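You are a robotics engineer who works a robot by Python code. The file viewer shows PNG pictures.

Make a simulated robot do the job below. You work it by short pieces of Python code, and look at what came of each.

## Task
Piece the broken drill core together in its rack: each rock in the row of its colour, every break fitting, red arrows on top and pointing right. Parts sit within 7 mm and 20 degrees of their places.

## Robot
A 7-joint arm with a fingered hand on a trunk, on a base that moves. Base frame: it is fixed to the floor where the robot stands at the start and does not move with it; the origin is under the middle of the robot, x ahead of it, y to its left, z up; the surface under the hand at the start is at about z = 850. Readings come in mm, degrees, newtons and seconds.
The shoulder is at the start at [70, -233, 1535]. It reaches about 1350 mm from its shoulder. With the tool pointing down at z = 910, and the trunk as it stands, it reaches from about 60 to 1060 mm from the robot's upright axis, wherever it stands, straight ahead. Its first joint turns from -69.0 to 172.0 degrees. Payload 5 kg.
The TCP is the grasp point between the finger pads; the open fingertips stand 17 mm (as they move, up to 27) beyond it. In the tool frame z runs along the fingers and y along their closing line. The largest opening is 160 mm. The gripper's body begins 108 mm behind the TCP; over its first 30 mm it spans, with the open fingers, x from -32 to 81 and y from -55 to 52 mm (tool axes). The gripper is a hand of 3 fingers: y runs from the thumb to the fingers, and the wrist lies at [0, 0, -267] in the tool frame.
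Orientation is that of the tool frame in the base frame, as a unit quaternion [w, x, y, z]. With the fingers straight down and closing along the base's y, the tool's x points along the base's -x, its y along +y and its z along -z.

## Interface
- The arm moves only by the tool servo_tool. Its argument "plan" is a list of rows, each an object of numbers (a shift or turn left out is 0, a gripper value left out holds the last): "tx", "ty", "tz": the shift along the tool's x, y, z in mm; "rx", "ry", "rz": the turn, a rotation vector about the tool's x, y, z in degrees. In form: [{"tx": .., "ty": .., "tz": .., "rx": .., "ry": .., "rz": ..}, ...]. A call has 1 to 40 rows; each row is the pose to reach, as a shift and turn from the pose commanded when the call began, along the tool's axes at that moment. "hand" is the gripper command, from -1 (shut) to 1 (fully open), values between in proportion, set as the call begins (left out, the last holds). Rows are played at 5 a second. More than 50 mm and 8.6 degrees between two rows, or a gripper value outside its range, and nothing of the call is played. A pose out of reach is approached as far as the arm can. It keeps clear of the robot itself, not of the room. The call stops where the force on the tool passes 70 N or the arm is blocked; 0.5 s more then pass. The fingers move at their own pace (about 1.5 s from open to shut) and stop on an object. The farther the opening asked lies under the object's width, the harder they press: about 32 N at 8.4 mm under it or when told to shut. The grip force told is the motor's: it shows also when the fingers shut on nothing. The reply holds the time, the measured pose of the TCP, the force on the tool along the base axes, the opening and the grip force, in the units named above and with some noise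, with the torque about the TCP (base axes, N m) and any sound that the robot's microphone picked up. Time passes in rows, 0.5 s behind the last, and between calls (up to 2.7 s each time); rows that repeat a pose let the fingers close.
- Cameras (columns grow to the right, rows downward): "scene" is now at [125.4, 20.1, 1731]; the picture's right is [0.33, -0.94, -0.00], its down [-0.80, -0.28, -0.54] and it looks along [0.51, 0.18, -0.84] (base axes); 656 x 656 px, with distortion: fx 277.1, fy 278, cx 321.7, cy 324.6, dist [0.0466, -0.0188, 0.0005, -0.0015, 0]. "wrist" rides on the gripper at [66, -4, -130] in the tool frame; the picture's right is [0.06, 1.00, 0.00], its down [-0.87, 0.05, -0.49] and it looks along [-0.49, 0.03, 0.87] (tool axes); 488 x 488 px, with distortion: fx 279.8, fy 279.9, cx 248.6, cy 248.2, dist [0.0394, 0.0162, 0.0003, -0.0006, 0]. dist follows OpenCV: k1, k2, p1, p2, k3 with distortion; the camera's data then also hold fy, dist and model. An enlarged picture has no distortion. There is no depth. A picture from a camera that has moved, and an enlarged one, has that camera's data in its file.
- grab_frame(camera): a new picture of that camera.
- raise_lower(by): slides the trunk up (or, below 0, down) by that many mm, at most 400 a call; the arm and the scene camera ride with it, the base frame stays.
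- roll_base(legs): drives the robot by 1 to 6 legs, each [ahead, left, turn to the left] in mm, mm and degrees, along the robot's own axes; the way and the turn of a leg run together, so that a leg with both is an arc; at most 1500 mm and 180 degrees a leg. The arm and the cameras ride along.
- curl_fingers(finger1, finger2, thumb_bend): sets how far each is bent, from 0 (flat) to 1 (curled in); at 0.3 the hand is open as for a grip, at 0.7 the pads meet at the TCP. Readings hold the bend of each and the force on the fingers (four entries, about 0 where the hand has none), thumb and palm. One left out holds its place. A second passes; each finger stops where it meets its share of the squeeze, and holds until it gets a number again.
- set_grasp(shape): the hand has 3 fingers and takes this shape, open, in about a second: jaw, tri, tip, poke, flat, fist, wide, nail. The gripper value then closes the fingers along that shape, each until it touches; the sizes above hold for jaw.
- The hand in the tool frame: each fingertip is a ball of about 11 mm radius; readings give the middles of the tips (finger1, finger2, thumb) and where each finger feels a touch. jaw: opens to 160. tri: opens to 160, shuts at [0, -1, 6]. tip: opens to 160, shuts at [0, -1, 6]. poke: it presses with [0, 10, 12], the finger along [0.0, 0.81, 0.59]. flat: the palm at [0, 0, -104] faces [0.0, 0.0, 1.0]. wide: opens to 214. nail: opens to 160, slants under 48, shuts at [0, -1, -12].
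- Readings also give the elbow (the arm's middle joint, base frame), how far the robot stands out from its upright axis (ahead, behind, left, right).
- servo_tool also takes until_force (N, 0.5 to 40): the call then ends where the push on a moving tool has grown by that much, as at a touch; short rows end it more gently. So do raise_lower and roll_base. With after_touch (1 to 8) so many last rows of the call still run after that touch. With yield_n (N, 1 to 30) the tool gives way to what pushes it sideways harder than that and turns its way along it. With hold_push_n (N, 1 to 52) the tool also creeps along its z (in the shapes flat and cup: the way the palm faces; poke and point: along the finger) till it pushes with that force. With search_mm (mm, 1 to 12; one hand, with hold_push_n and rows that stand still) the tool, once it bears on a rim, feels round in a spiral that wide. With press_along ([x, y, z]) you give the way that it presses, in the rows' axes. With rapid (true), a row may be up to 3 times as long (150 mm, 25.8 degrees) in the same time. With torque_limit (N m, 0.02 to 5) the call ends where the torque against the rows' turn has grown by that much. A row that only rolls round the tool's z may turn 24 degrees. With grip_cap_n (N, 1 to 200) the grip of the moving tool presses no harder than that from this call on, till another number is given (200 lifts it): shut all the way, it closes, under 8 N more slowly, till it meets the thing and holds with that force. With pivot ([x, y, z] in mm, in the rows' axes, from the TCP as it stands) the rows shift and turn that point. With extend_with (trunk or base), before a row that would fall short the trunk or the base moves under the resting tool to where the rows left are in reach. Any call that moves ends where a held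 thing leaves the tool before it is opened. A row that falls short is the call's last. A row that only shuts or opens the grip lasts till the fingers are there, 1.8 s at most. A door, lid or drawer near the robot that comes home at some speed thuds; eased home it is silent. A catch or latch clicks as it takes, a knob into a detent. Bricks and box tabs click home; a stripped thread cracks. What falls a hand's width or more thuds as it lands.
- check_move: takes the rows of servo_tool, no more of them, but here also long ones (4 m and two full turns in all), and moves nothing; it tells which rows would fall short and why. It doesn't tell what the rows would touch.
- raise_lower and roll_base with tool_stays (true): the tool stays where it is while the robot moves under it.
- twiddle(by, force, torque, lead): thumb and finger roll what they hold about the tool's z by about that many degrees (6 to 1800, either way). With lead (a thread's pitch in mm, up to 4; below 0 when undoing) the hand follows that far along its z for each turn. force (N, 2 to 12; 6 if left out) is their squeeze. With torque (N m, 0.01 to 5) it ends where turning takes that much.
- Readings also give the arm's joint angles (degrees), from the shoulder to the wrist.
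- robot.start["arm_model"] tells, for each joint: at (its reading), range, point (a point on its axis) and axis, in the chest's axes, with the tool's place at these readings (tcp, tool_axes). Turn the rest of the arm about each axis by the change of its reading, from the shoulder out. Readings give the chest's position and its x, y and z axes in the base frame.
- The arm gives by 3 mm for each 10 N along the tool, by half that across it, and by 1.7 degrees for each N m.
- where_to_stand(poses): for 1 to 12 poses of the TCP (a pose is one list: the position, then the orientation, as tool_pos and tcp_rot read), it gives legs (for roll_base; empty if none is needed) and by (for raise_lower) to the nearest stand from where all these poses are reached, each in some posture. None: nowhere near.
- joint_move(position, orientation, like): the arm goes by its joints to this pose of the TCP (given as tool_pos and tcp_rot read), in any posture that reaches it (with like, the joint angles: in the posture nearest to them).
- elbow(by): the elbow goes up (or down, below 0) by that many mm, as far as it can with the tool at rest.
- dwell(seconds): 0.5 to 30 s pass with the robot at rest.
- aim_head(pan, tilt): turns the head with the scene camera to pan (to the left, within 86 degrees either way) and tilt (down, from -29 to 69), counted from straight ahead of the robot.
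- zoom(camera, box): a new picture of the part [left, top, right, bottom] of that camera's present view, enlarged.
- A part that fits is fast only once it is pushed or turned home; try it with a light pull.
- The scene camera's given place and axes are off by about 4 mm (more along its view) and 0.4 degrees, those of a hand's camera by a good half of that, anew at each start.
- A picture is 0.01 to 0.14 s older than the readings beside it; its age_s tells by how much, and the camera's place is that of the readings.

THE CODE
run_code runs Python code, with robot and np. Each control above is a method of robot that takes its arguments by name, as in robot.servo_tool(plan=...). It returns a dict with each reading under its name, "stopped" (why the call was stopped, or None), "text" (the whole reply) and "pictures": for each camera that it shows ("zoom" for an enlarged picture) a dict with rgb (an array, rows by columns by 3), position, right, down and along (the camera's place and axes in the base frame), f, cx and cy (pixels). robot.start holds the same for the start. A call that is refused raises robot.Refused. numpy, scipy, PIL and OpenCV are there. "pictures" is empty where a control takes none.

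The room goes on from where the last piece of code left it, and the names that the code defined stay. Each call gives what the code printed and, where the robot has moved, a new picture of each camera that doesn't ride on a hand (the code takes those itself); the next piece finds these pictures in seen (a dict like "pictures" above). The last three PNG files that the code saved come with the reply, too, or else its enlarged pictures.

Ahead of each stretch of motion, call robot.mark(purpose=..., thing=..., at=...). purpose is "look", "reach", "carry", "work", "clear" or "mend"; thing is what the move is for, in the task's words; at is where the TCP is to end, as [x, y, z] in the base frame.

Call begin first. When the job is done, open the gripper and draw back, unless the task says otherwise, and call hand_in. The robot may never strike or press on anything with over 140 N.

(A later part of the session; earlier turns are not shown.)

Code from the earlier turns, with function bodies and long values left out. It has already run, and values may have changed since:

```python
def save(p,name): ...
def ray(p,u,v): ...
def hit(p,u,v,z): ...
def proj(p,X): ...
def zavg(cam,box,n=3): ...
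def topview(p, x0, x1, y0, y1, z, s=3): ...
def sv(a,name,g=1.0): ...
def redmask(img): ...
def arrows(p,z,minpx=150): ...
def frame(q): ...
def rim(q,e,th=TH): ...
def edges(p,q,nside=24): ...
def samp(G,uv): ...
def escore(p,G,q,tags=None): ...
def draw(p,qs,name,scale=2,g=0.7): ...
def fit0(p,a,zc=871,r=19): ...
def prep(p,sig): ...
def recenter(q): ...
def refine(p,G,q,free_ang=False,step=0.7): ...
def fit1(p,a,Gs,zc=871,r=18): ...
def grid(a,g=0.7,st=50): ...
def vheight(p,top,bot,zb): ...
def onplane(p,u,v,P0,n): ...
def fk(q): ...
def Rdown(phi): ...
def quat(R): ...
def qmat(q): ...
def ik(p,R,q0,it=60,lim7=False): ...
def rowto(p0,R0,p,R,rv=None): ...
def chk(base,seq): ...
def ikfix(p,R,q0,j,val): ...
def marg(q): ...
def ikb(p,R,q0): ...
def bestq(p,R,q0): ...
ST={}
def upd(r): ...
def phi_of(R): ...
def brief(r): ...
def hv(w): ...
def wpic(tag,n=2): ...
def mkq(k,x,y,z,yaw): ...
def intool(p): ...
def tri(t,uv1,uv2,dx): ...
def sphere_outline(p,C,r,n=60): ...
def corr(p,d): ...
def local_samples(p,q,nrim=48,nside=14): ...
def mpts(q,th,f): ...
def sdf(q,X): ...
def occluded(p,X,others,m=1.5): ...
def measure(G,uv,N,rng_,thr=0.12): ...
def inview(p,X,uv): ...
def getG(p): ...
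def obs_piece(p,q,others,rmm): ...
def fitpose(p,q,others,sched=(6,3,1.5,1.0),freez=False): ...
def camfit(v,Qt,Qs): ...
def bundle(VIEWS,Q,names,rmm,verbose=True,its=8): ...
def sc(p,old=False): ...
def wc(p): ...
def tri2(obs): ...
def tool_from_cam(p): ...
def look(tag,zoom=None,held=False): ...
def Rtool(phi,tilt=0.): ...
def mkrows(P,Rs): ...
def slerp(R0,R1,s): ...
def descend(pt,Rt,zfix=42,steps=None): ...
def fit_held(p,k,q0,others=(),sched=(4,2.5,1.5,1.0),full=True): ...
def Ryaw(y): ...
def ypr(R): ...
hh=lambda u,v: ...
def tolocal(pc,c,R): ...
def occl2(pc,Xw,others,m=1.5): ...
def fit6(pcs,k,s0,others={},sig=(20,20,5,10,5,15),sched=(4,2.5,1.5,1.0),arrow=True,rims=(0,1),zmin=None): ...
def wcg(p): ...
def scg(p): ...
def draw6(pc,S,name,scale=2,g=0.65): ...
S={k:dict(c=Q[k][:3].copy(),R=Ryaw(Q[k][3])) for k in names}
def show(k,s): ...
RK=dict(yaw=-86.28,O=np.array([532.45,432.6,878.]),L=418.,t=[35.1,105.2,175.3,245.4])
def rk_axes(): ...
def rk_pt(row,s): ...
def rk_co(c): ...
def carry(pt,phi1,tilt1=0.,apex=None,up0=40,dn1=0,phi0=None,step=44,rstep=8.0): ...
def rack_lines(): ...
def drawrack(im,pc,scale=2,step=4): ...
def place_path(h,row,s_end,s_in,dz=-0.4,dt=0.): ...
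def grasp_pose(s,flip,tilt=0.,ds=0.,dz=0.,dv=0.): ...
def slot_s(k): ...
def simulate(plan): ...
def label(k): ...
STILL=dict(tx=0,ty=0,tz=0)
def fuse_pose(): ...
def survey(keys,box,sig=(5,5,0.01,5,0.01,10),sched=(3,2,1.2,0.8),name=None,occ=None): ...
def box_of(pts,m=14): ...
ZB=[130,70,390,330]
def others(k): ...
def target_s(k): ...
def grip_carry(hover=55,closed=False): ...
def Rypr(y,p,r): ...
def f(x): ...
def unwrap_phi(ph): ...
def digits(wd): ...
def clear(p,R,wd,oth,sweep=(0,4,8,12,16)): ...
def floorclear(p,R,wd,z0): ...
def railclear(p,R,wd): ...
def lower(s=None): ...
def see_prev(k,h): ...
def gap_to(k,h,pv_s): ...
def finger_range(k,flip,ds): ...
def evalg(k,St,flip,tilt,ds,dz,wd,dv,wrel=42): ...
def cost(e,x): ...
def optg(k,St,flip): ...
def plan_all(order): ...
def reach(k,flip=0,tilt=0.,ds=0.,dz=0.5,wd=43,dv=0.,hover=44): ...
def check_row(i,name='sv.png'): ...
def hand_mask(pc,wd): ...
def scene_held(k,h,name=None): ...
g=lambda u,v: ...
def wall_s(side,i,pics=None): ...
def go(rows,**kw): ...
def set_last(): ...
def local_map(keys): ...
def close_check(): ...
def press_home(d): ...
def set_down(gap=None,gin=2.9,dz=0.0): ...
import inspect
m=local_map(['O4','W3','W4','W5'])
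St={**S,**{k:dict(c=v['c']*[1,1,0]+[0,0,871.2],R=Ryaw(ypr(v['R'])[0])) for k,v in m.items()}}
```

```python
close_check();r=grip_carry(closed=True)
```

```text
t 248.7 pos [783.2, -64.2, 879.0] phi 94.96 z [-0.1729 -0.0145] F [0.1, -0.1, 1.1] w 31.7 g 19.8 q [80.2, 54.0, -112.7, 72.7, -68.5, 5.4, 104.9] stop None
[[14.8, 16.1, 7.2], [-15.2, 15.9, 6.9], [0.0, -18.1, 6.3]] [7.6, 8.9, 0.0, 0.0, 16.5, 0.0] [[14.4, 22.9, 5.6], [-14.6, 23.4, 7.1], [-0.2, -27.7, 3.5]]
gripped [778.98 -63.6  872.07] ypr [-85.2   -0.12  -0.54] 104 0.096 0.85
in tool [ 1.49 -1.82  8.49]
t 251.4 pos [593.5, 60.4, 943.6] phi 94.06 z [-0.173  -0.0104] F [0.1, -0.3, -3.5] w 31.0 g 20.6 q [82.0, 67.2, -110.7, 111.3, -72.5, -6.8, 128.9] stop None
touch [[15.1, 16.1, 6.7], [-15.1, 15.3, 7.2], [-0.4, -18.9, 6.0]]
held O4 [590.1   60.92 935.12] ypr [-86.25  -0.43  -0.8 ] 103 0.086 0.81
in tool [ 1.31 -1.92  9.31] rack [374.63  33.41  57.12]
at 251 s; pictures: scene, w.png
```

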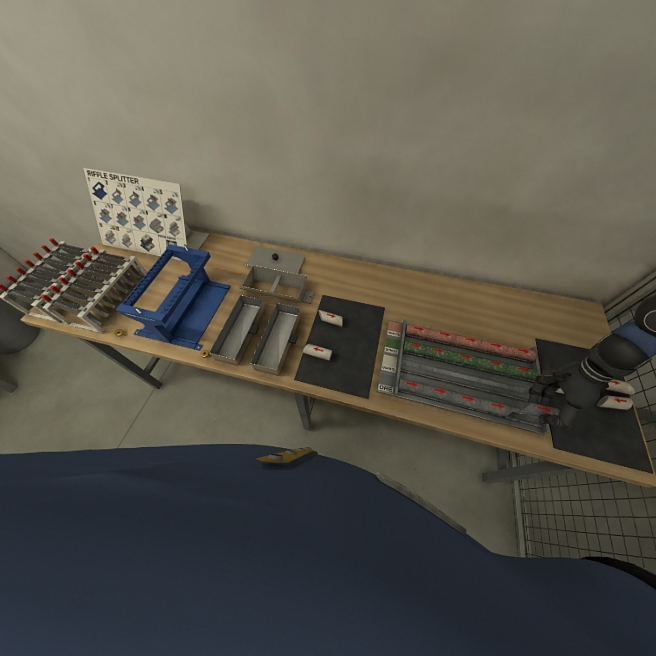

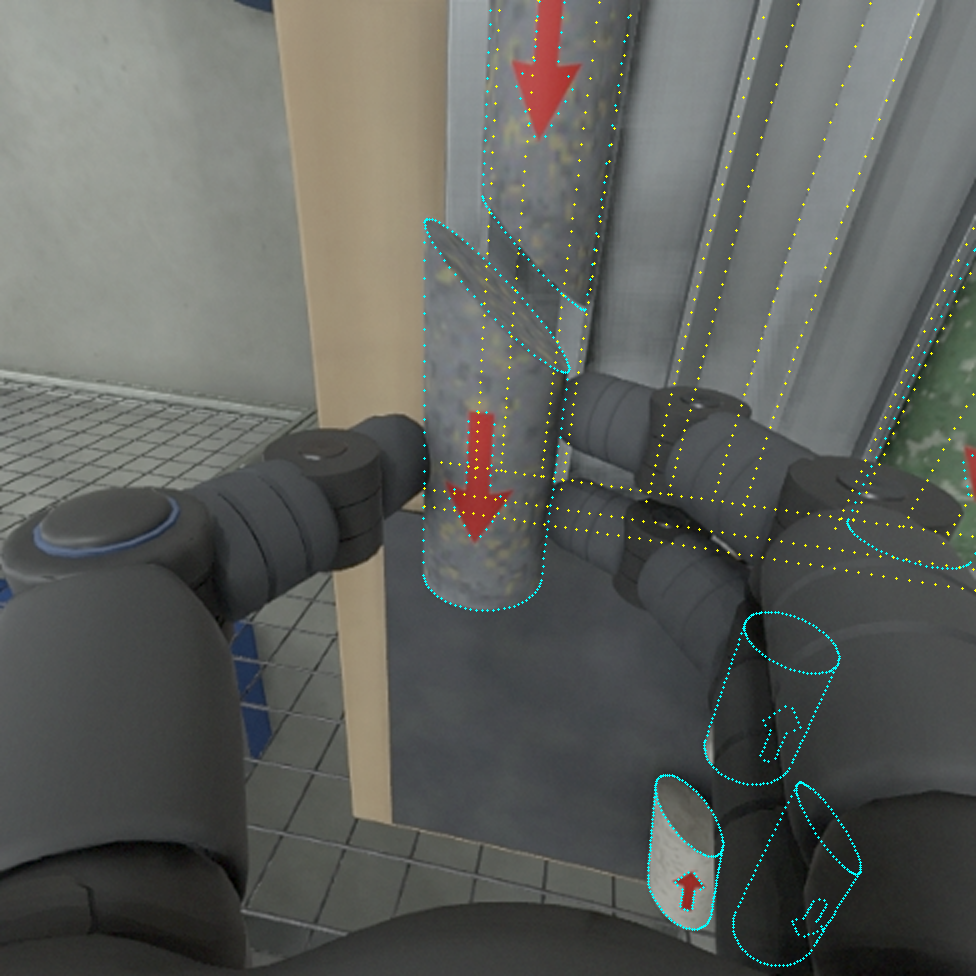

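```python
r=set_last()
```

```text
wall not seen None
held: wrist [374.63  33.41  57.24] scene [375.01  33.02  56.33] 34 0.97 ('prev', array([285.11,  34.81,  -0.  ]), 65, 0.86)
slack 7.52
t 254.9 pos [595.2, 65.9, 888.6] phi 94.10 z [-0.1593 -0.0015] F [-0.5, -2.8, -0.3] w 31.2 g 20.4 q [77.6, 65.1, -111.8, 107.8, -66.8, -9.2, 127.0] stop stopped in row 11: the force on the tool changed by as much as was asked; the commanded pose now lies on the row's line, as far along as the tool got
set O4 [592.01  66.46 879.26] ypr [-85.63  -0.27  -0.34] 98 0.17 0.76
rack wrist [369.23  35.68   1.26] scene [370.55  35.39   0.21] 36 aim s 369.48 ('prev', array([284.97,  34.91,  -0.02]), 'gap', 0.56) in tool [ 1.4  -2.19  9.48] tilt 9.1 [7.4, 8.8, 0.0, 0.0, 17.6, 0.0]
at 255 s; pictures: scene, sv.png, set.png
```

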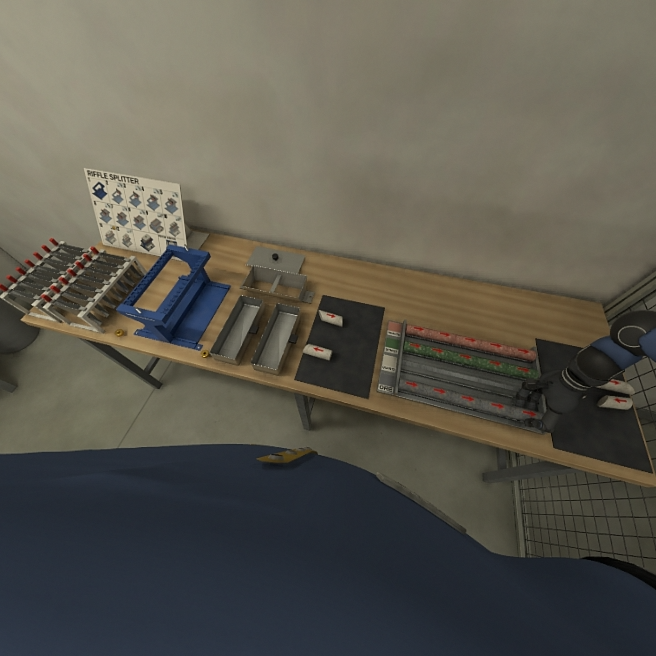

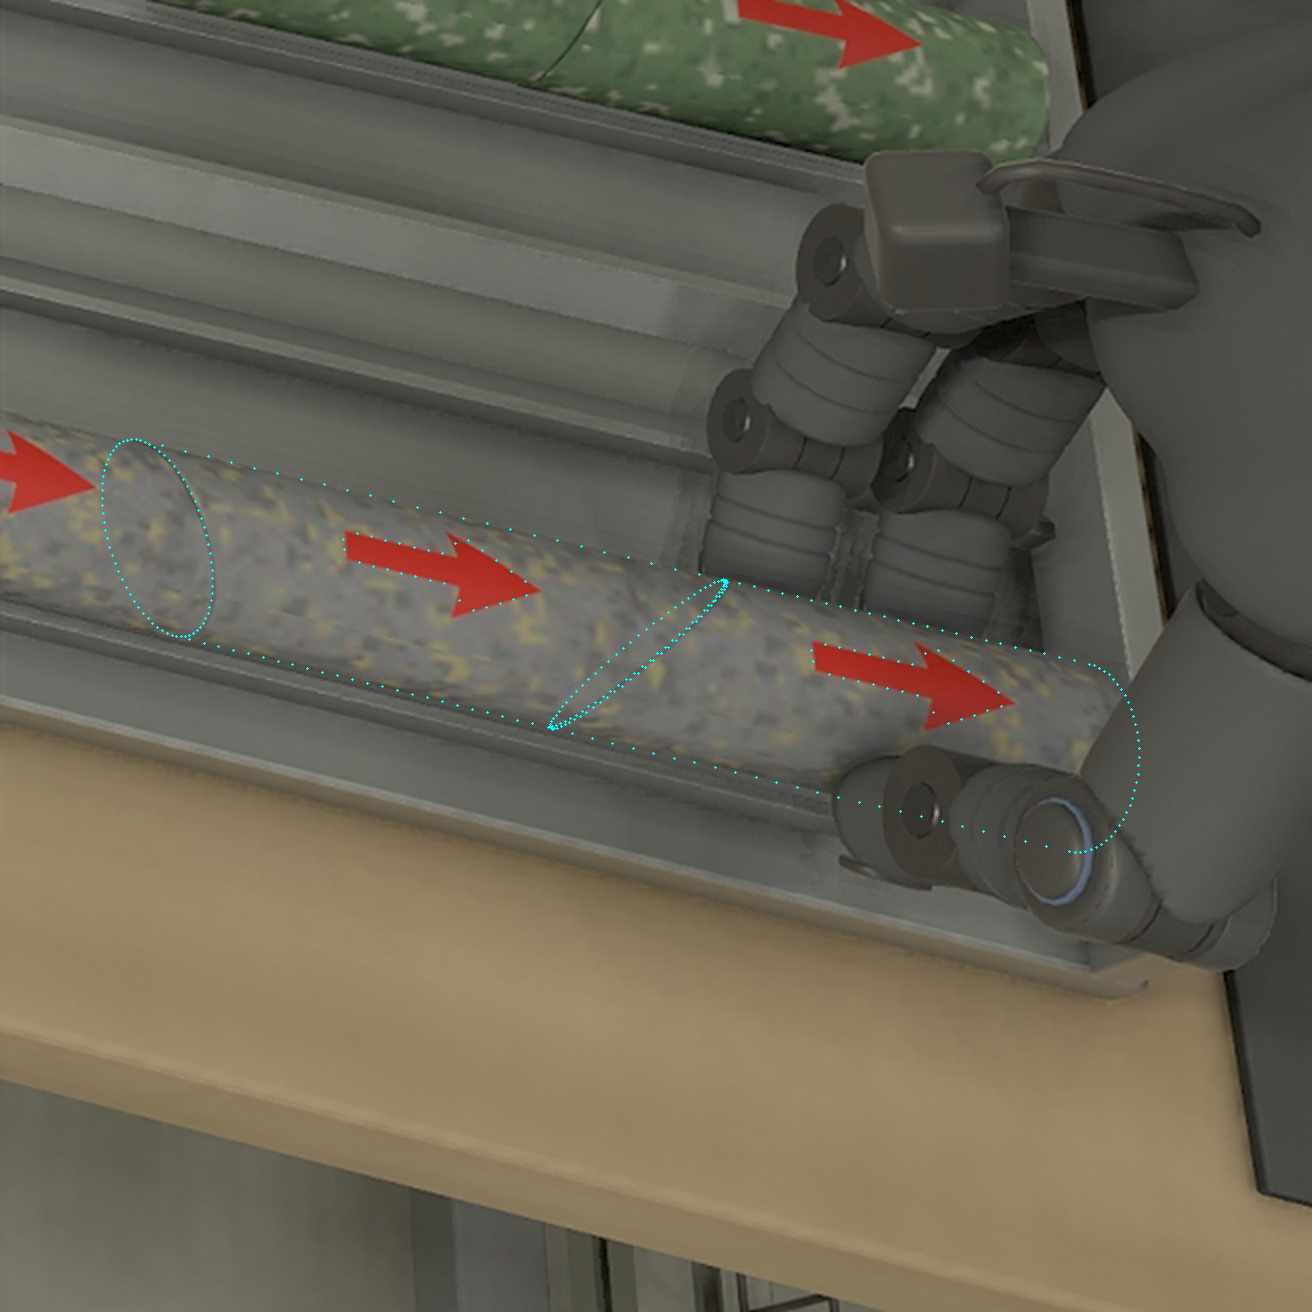

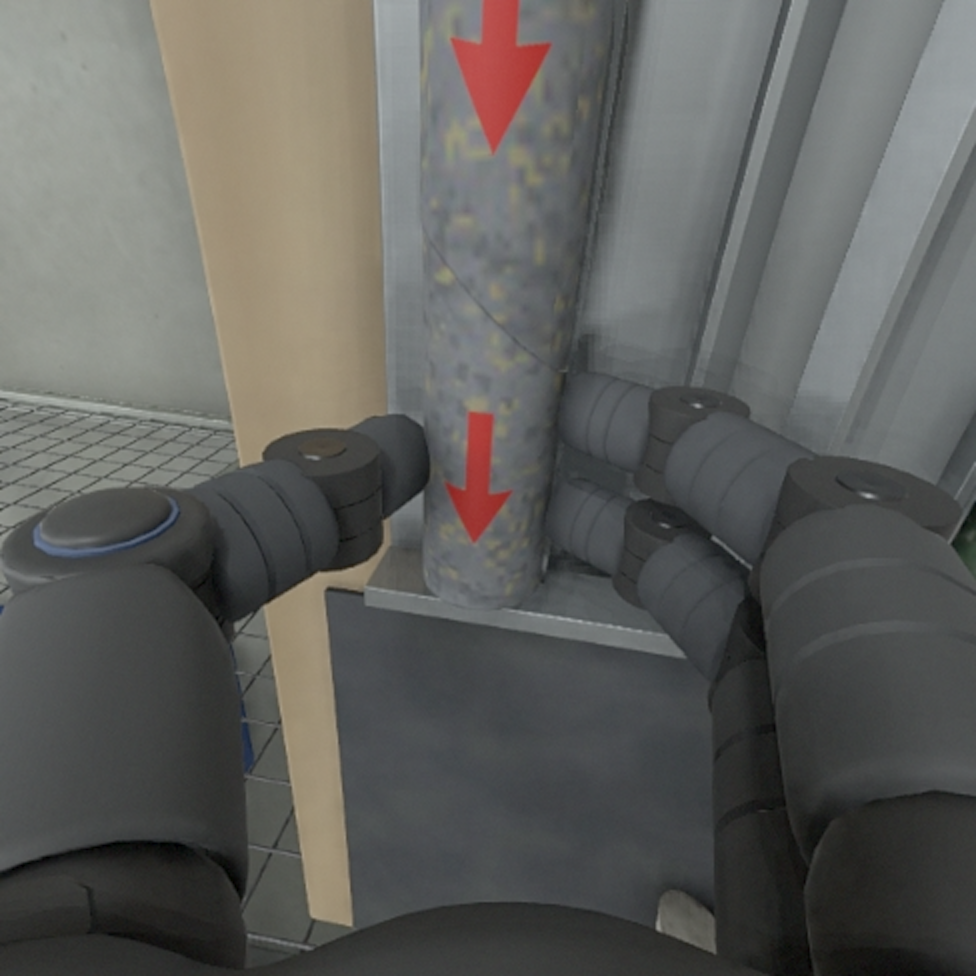

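```python
for a in [(1,-3,0,1,43,0),(1,-2,0,1,43,0),(1,-1,0,1,43,0),(1,-2,0,2,43,0),(1,0,0,2,43,0)]:
    print(a,evalg('W2',S,*a))
```

```text
(1, -3, 0, 1, 43, 0) {'own': (3.6, 3.4), 'nb': (99, 70.7), 'fl': 3.2, 'nb2': (1.7, 3.5), 'rl': (3.7, 1.6, 2.7), 'end': 30.0}
(1, -2, 0, 1, 43, 0) {'own': (3.5, 3.4), 'nb': (99, 72.0), 'fl': 3.9, 'nb2': (0.9, 4.1), 'rl': (3.3, 1.9, 3.3), 'end': 30.0}
(1, -1, 0, 1, 43, 0) {'own': (3.5, 3.4), 'nb': (99, 73.1), 'fl': 3.6, 'nb2': (0.1, 4.6), 'rl': (2.9, 2.3, 3.8), 'end': 30.0}
(1, -2, 0, 2, 43, 0) {'own': (3.6, 3.5), 'nb': (99, 72.4), 'fl': 4.9, 'nb2': (1.6, 4.5), 'rl': (4.1, 2.8, 4.3), 'end': 30.0}
(1, 0, 0, 2, 43, 0) {'own': (3.5, 3.5), 'nb': (99, 74.7), 'fl': 4.0, 'nb2': (0.0, 5.5), 'rl': (3.4, 3.5, 4.6), 'end': 30.0}
at 255 s; pictures: none, as the robot has not moved
```

```python
print(evalg('W2',S,1,-4,0,1.8,43,0))
r=reach('W2',flip=1,tilt=-4,dz=1.8,wd=43.5)
```

```text
{'own': (3.6, 3.4), 'nb': (99, 69.9), 'fl': 3.4, 'nb2': (3.0, 3.3), 'rl': (4.7, 1.8, 3.0), 'end': 30.0}
t 261.8 pos [595.6, 715.3, 924.4] phi -89.27 z [-0.0735 -0.0033] F [-0.3, 0.7, 0.6] w 44.1 g 0.1 q [83.3, 0.9, -114.9, 101.3, -66.3, -7.5, 8.6] stop None
  O5 s 37.74 dt -1.68 yaw -0.5 roll -4.9 gap 0.24 81 0.8
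  O1 s 120.38 dt 0.48 yaw -0.0 roll 0.2 gap 2.27 52 0.98
  O3 s 202.36 dt -1.83 yaw -0.1 roll -2.4 gap 0.29 55 0.84
  O2 s 285.31 dt -0.12 yaw 0.2 roll 0.2 gap 1.04 47 0.83
  O4 s 370.90 dt 0.53 yaw 0.1 roll 0.6 gap 0.19 70 0.84
at 262 s; pictures: scene, w.png, sv.png
```

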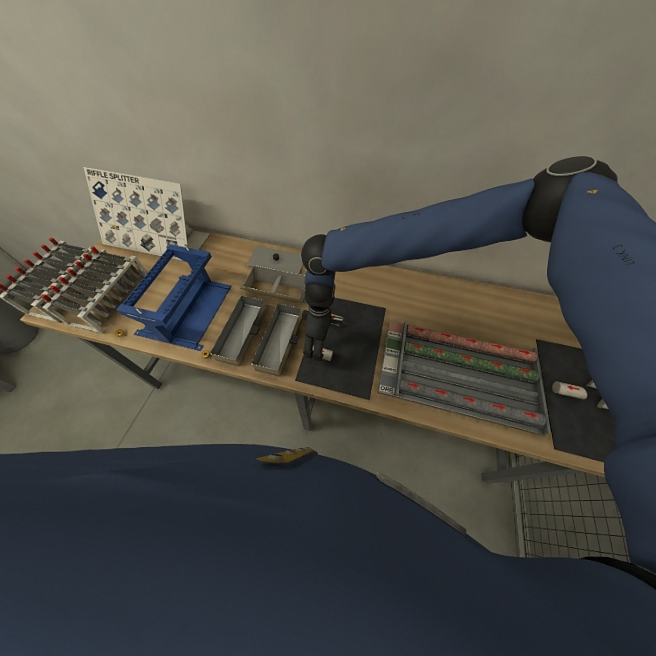

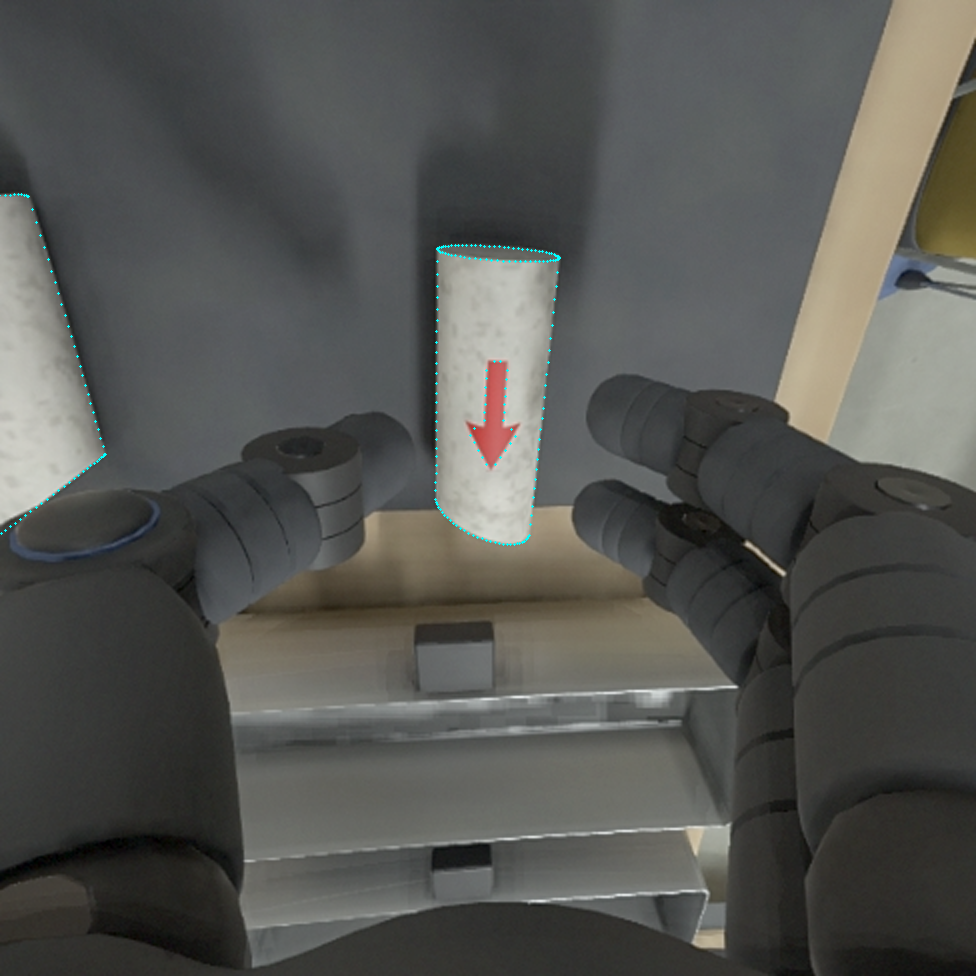

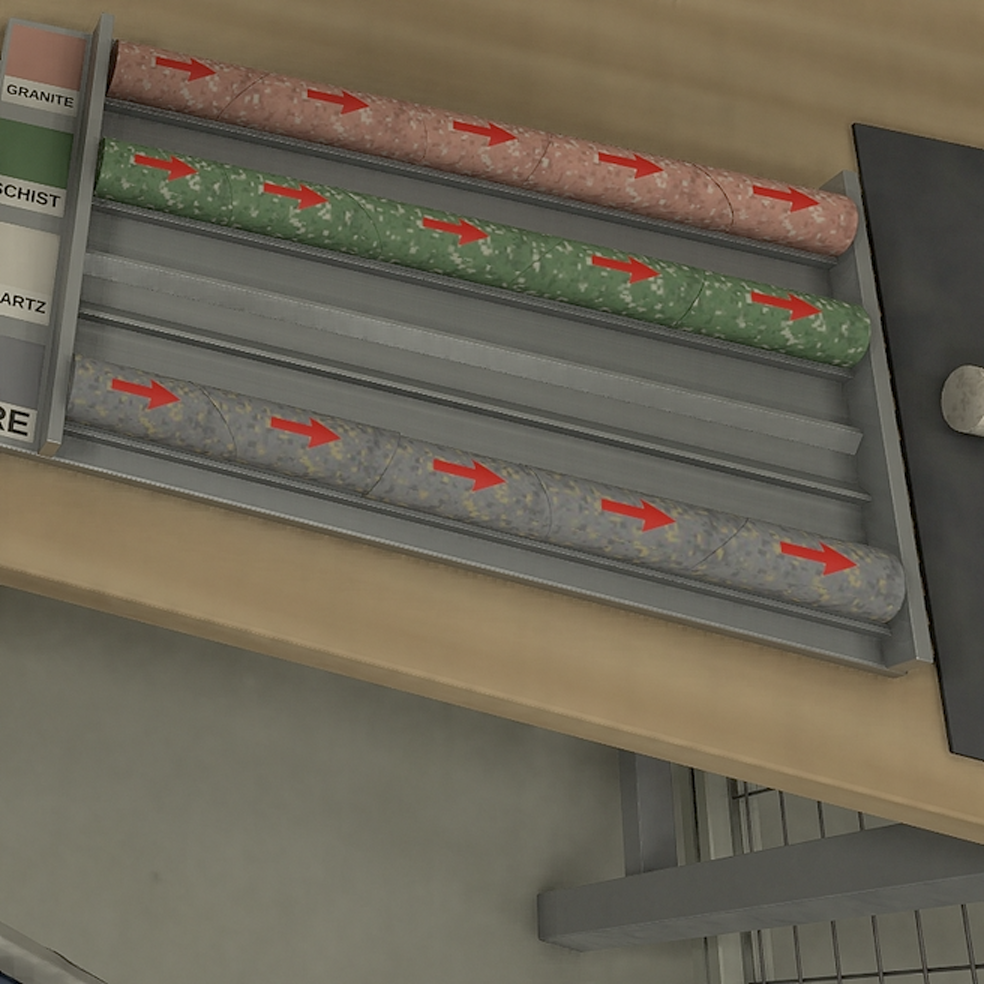

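```python
for k in ['O5','O3']:
    S[k]=dict(c=rk_pt(0,rk_co(S[k]['c'])[0]),R=Ryaw(RK['yaw']))
lower();r=grip_carry()
```

```text
map W2 [593.8  713.92 871.23] ypr [90.79  0.    0.  ] None 0 0
seen W2 [593.72 713.74 871.18] ypr [90.69 -0.   -0.06] 76 0.063 0.96
t 264.1 pos [594.4, 714.3, 878.4] phi -89.36 z [-0.0664  0.001 ] F [0.0, 0.2, -0.7] w 44.1 g 0.1 q [80.5, 0.4, -117.4, 98.6, -63.7, -9.9, 6.5] stop None
in tool [ 0.43 -1.28  6.86] want [ 0.   -0.83  7.3 ] roll -0.2 inl 0.94 fingerF [0.0, 0.0, 0.1, 0.0, 0.0, 0.0] None
t 265.8 pos [595.1, 715.2, 915.4] phi -89.28 z [-0.0637  0.0038] F [-0.3, -0.2, 0.2] w 22.7 g 0.0 q [82.5, 1.1, -115.2, 101.3, -65.7, -8.9, 8.3] stop stopped in row 5: the held thing left the tool; the commanded pose is now the measured one
Traceback (most recent call last):
  File "code97", line 3, in <module>
    lower();r=grip_carry()
              ~~~~~~~~~~^^
  File "code37", line 29, in grip_carry
    r=go(rows if closed else [STILL]+rows,hand=hv(24));print('touch',r.get('touch'))
  File "code60", line 6, in go
    return _go(rows,**kw)
  File "code36", line 14, in go
    if r['stopped']: raise RuntimeError(r['text'])
                     ^^^^^^^^^^^^^^^^^^^^^^^^^^^^^
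RuntimeError: time_s: 265.8
tool_pos: [595.1, 715.2, 915.4]
tcp_rot: [0.021, 0.711, -0.702, -0.024]
ft_force: [-0.3, -0.2, 0.2]
torque: [0.01, 0.01, 0.0]
width: 22.7
grasp_force: 0.0
shape: jaw
bend: [0.64, 0.64, 0.65]
finger forces: [0.1, 0.0, 0.0, 0.0, 0.0, 0.1]
fingertips: [[15.5, 21.6, 6.3], [-15.0, 21.6, 6.4], [0.5, -24.9, 4.6]]
joint angles: [82.5, 1.1, -115.2, 101.3, -65.7, -8.9, 8.3]
elbow: [686.3, 333.8, 1448.0]
joints allow a turn about the tool's z of: [170.0, -190.0]
trunk travel left (down, up): [-928.0, 12.0]
robot x, y, heading: [59.5, 547.2, -0.0]
stands out: [712.0, 280.0, 280.0, 317.0]
chest position: [69.8, 543.0, 1538.5]
chest axes: [[1.0, -0.0034, -0.005], [0.0034, 1.0, 0.0009], [0.005, -0.001, 1.0]]
head pan, tilt: [19.2, 57.2]
stopped in row 5: the held thing left the tool; the commanded pose is now the measured one
at 266 s; pictures: scene, low.png
```

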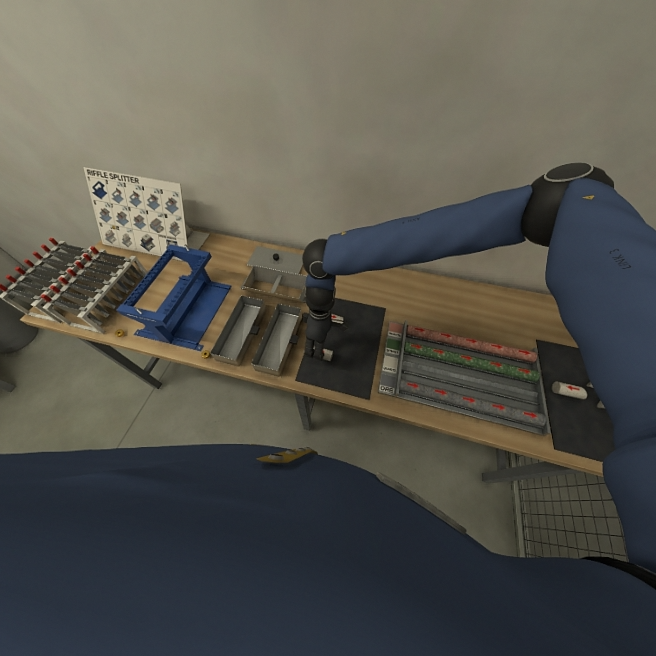

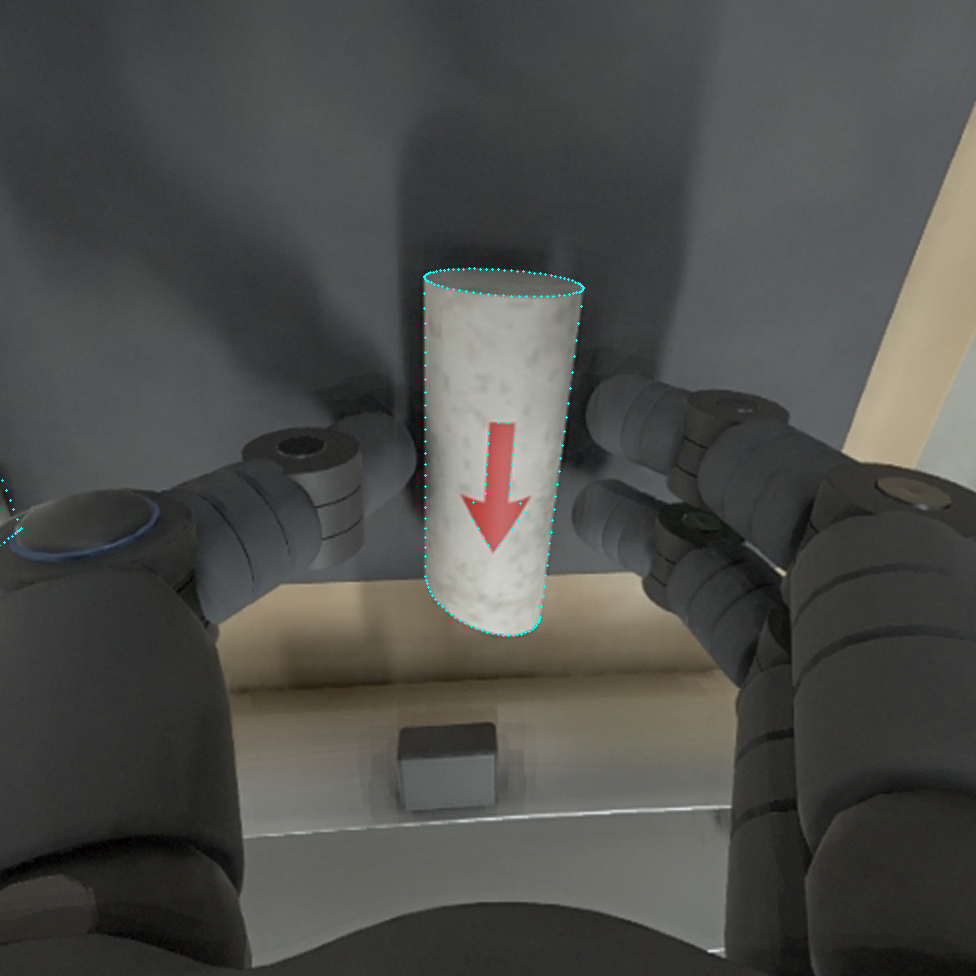

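```python
print(STILL)
w=look('W2drop',zoom=ZB)
s=fit6([wcg(ST['wz'])],'W2',S['W2'],others('W2'),sig=(8,8,0.5,8,0.01,20));show('W2 now',s);show('W2 before',ST['low'])
draw6(wc(w),{**S,'W2':s},'w.png')
print(ST['p'],ST['r']['width'])
```

```text
{'tx': 0, 'ty': 0, 'tz': 0}
W2 now [594.69 712.71 871.19] ypr [90.69 -0.   -0.21] 72 0.06 0.93
W2 before [595.17 712.42 871.1 ] ypr [90.73  0.   -0.23] 95 0.048 0.94
[594.75190491 714.37099476 913.07255418] 22.7
at 266 s; pictures: w.png
```

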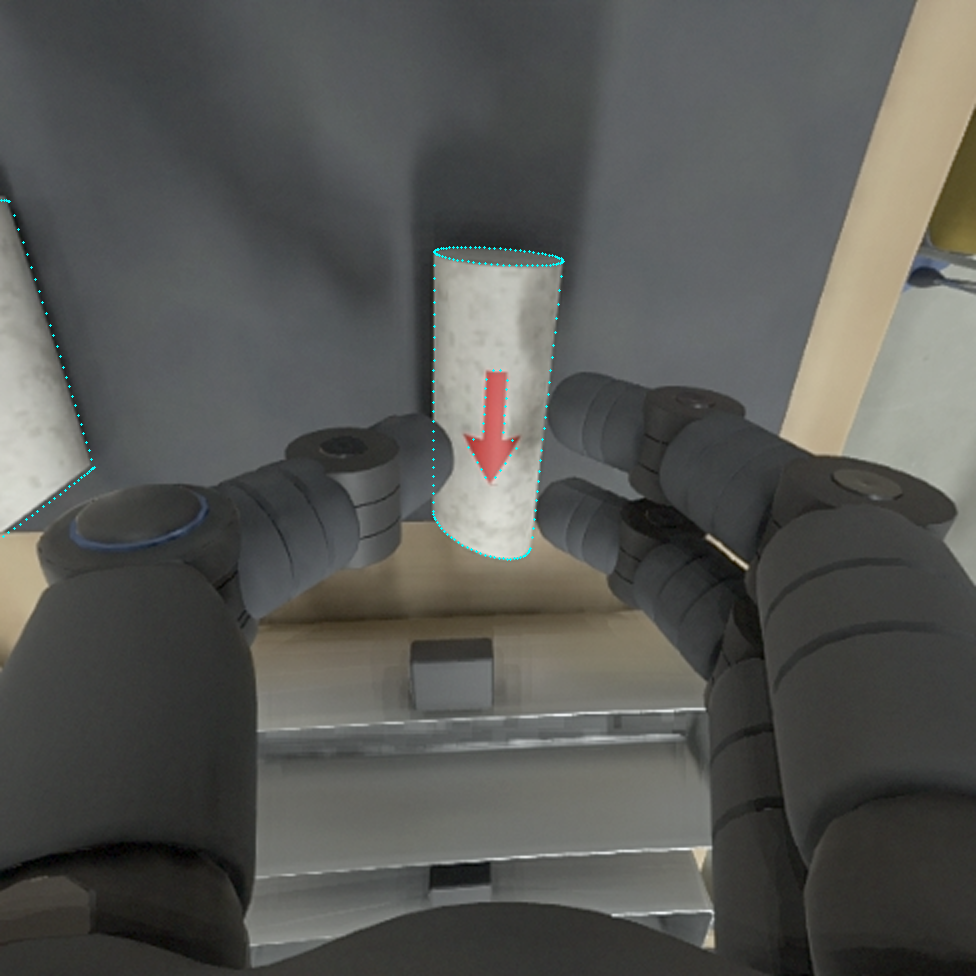

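```python
src=inspect.getsource(lower).replace("def lower(s=None):","def lower(s=None,**kw):").replace("until_force=3))","until_force=3,**kw))")
exec(src,globals())
ST['G'].update(dz=1.0)
robot.mark(purpose='mend',thing=label('W2'),at=grasp_pose(s,1,-4,0,1.0)[0].round(1).tolist())
lower(s,hand=hv(43.2));close_check();print(ST['r']['grasp_force'],ST['r']['time_s'])
```

```text
map W2 [593.8  713.92 871.23] ypr [90.79  0.    0.  ] None 0 0
seen W2 [594.69 712.71 871.19] ypr [90.69 -0.   -0.21] 72 0.06 0.93
t 268.5 pos [593.3, 711.8, 877.8] phi -89.28 z [-0.0735  0.0024] F [-0.3, 0.3, -0.9] w 42.7 g 0.2 q [79.9, 0.9, -116.7, 98.4, -64.2, -9.9, 5.9] stop None
in tool [-1.2  -1.5   5.92] want [-0.   -0.77  6.5 ] roll -0.1 inl 0.94 fingerF [0.1, 0.1, 0.0, 0.0, 0.1, 0.1] None
t 269.7 pos [593.6, 711.8, 877.4] phi -89.27 z [-0.0735 -0.0005] F [0.5, 0.6, 0.3] w 30.4 g 19.9 q [79.9, 0.9, -116.7, 98.4, -64.2, -9.9, 5.9] stop None
[[15.4, 17.0, 6.7], [-15.5, 16.9, 4.6], [-0.4, -18.0, 4.5]] [9.3, 8.3, 0.1, 0.0, 18.3, 0.1] [[15.3, 25.3, 6.4], [-14.9, 24.7, 6.0], [0.0, -26.8, 4.4]]
gripped [594.52 713.14 872.09] ypr [90.92  0.07 -0.81] 103 0.051 0.95
in tool [-1.2  -0.66  5.44]
19.9 269.7
at 270 s; pictures: scene, low.png
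```

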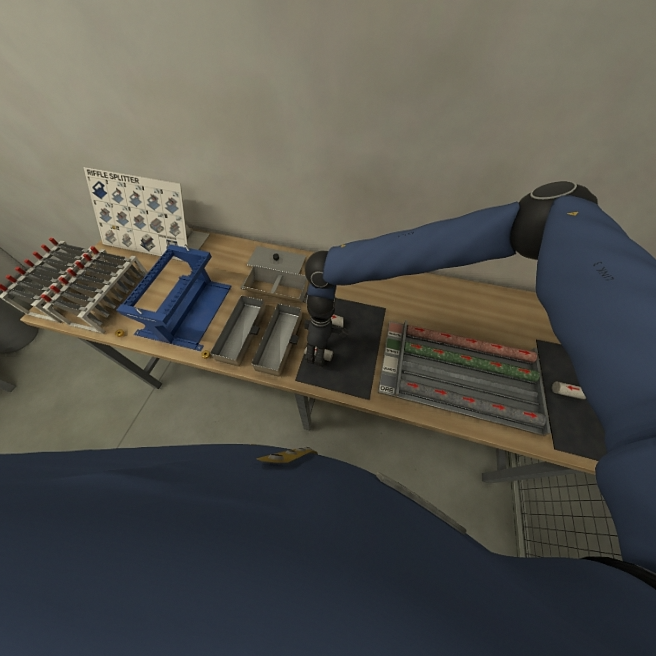

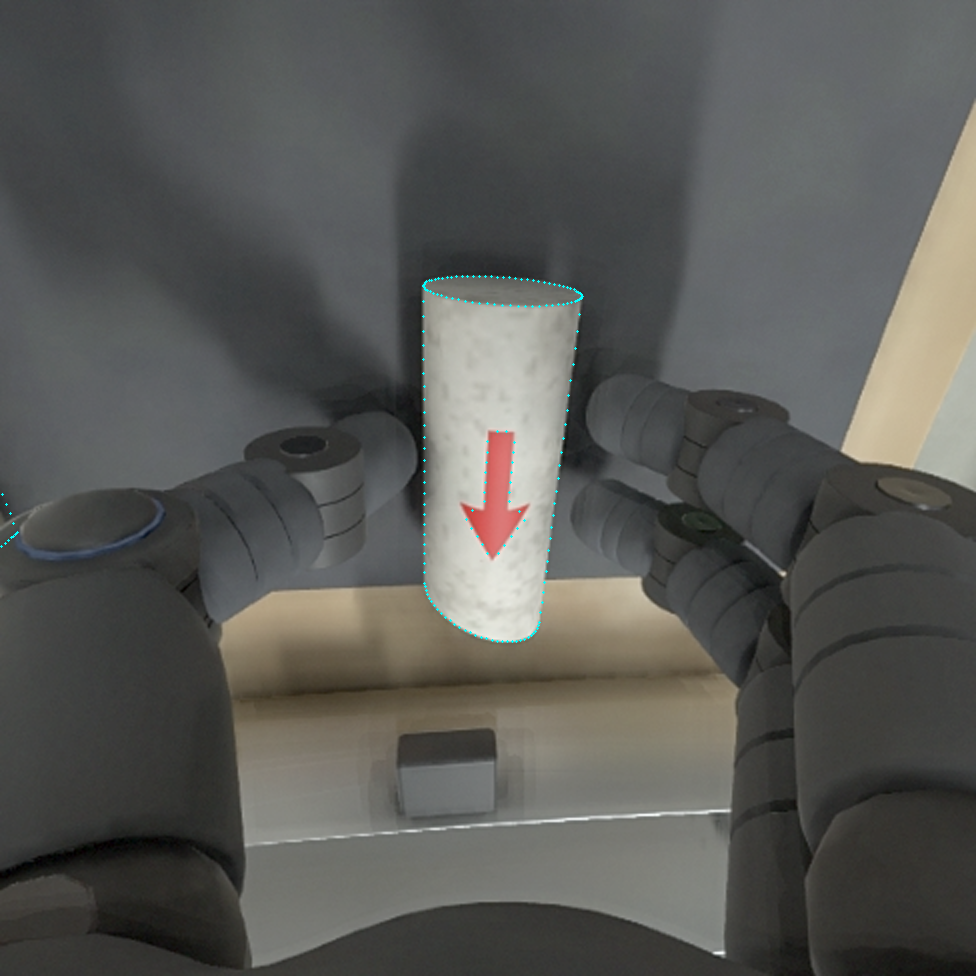

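```python
def lift_check(h=14):
    k=ST['G']['k'];lo=ST['low'];Hc=ST['R'].T@(lo['c']-ST['p']);HR=ST['R'].T@lo['R']
    i,j,s_=target_s(k);robot.mark(purpose='carry',thing=label(k),at=(rk_pt(i,s_)+[0,0,6]).round(1).tolist())
    r=go(mkrows([ST['p']+[0,0,z] for z in(2,6,h-3,h)],[ST['R']]*4))
    w=look(k+'lift',zoom=ZB,held=True);z=dict(wcg(ST['wz']));z['mask']=None
    hh=fit6([z],k,dict(c=ST['p']+ST['R']@Hc,R=ST['R']@HR),{},sig=(3,3,2,3,2,10));t=ST['R'].T@(hh['c']-ST['p']);show('lifted',hh);print('in tool',t.round(2),'before',Hc.round(2),r['touch'],r['finger forces']);ST['low']=hh
    draw6(wc(w),{**S,k:hh},'low.png')
    return t-Hc
d=lift_check()
```

```text
t 271.0 pos [592.4, 711.2, 889.8] phi -89.27 z [-0.0735 -0.0005] F [-0.3, 0.6, -2.6] w 30.1 g 19.8 q [80.9, 0.9, -116.6, 99.5, -64.5, -9.3, 6.8] stop None
lifted [592.83 713.07 885.88] ypr [90.94  0.02 -0.92] 103 0.047 0.95
in tool [-1.19 -0.65  5.52] before [-1.2  -0.66  5.44] [[15.3, 17.4, 5.7], [-15.3, 16.9, 4.4], [0.1, -17.7, 5.0]] [9.7, 8.3, 0.1, 0.0, 17.9, 0.0]
at 271 s; pictures: scene, low.png
```

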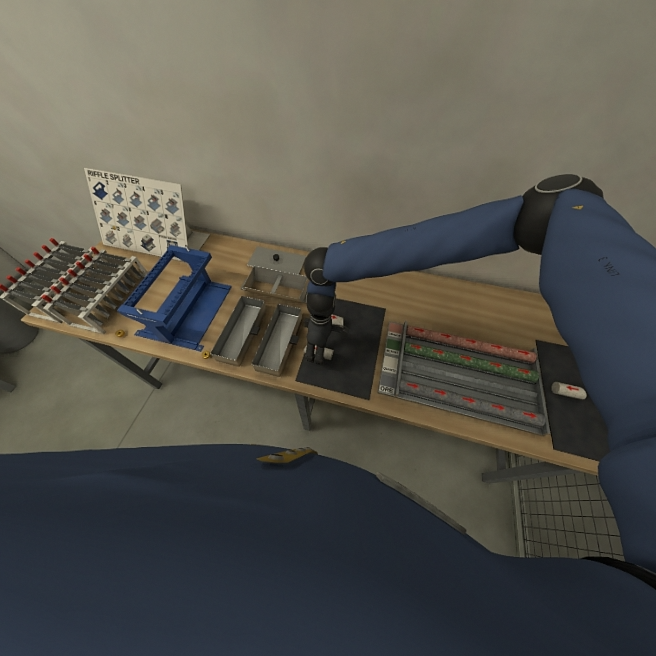

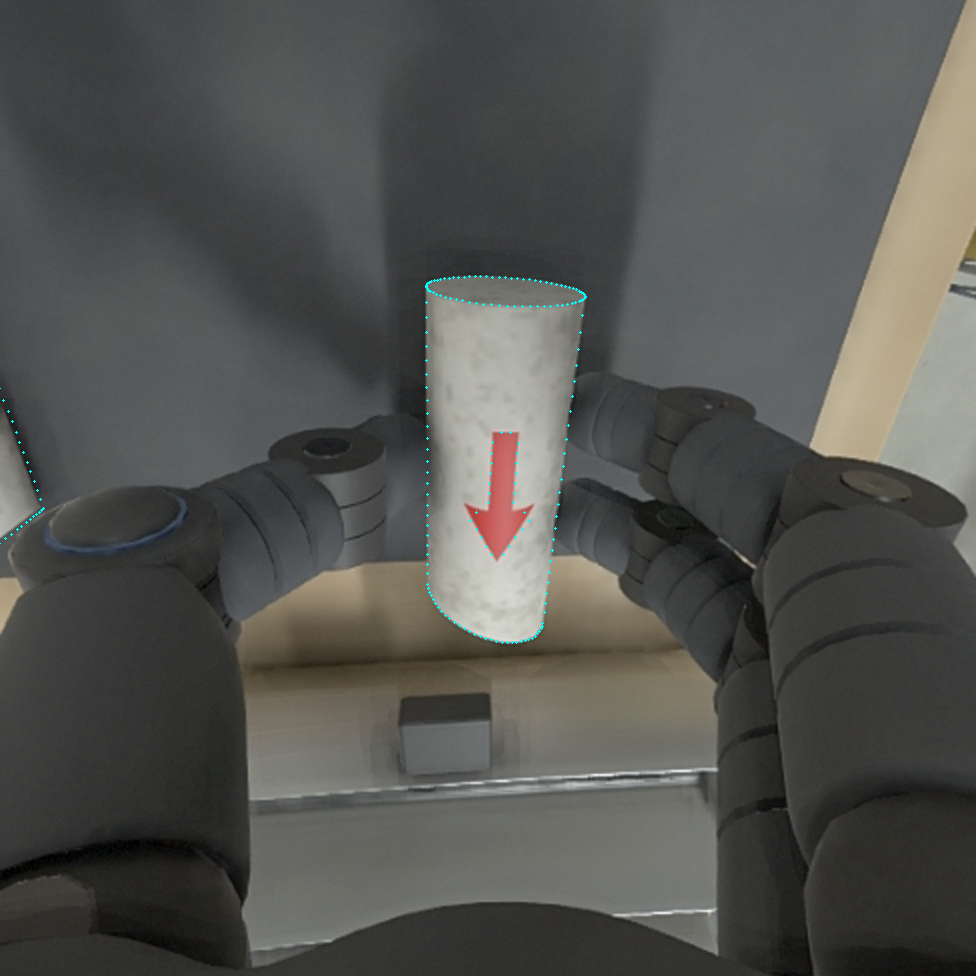

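```python
src=inspect.getsource(grip_carry).replace("def grip_carry(hover=55,closed=False):","def grip_carry(hover=55,closed=False,up0=45):").replace("up0=45,phi0","up0=up0,phi0")
exec(src,globals())
r=grip_carry(closed=True,up0=32)
```

```text
t 277.2 pos [641.7, 392.2, 940.9] phi 94.38 z [0.072  0.0042] F [0.0, 0.0, -1.5] w 30.2 g 20.1 q [79.4, 38.1, -109.3, 119.3, -70.1, -24.2, 164.4] stop None
touch [[14.6, 16.3, 6.1], [-14.9, 16.2, 4.9], [0.2, -19.3, 4.6]]
held W2 [641.74 390.28 934.43] ypr [-85.4    0.4   -0.37] 105 0.077 0.9
in tool [-1.28 -0.8   5.63] rack [ 49.32 106.32  56.43]
at 277 s; pictures: scene, w.png
```

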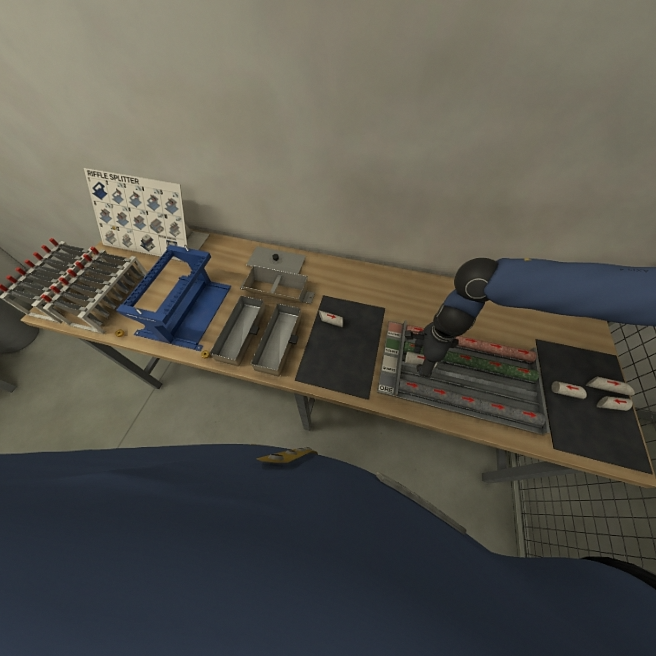

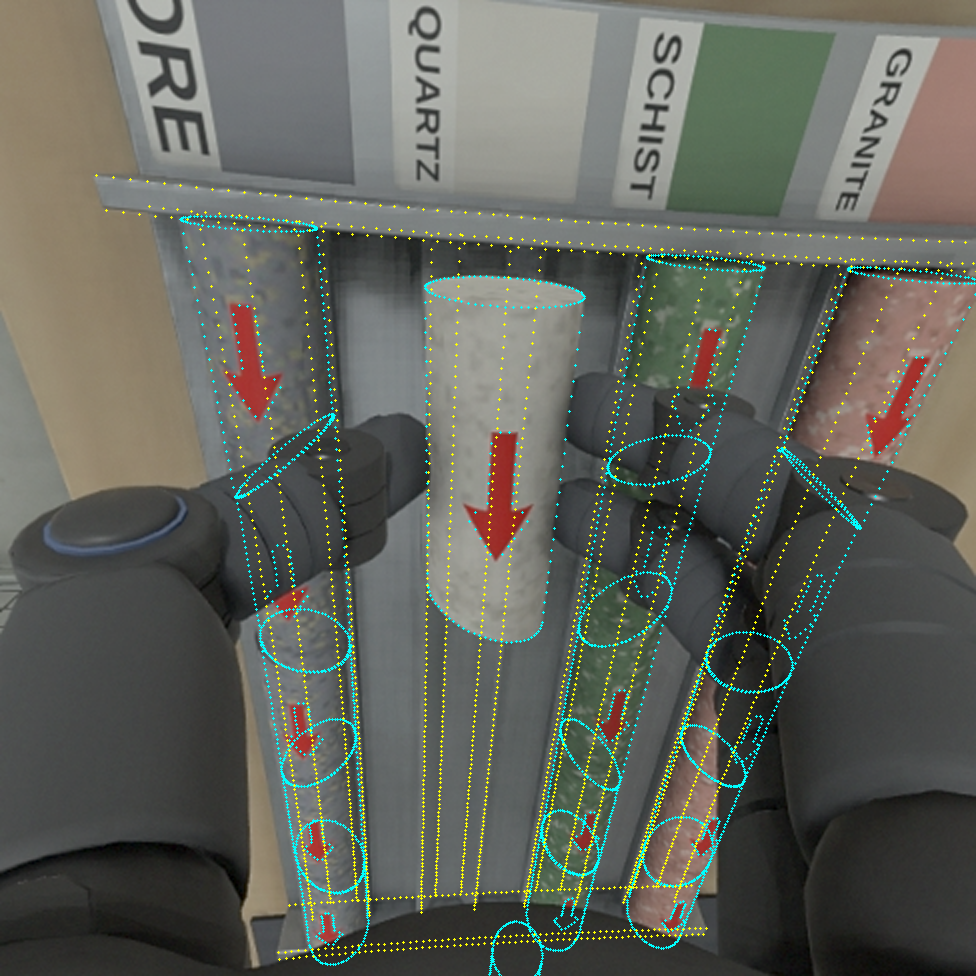

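```python
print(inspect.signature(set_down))
r=set_down(gap=1.2)
```

```text
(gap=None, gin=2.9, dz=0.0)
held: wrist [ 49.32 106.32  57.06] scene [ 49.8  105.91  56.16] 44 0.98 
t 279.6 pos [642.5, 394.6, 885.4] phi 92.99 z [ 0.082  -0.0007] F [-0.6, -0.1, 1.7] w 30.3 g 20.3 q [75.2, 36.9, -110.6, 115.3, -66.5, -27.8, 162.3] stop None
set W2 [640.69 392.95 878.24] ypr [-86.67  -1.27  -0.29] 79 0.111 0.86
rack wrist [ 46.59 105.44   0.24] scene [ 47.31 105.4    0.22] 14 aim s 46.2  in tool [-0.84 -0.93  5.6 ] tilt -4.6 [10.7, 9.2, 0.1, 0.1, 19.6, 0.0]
at 280 s; pictures: scene, sv.png, set.png
```

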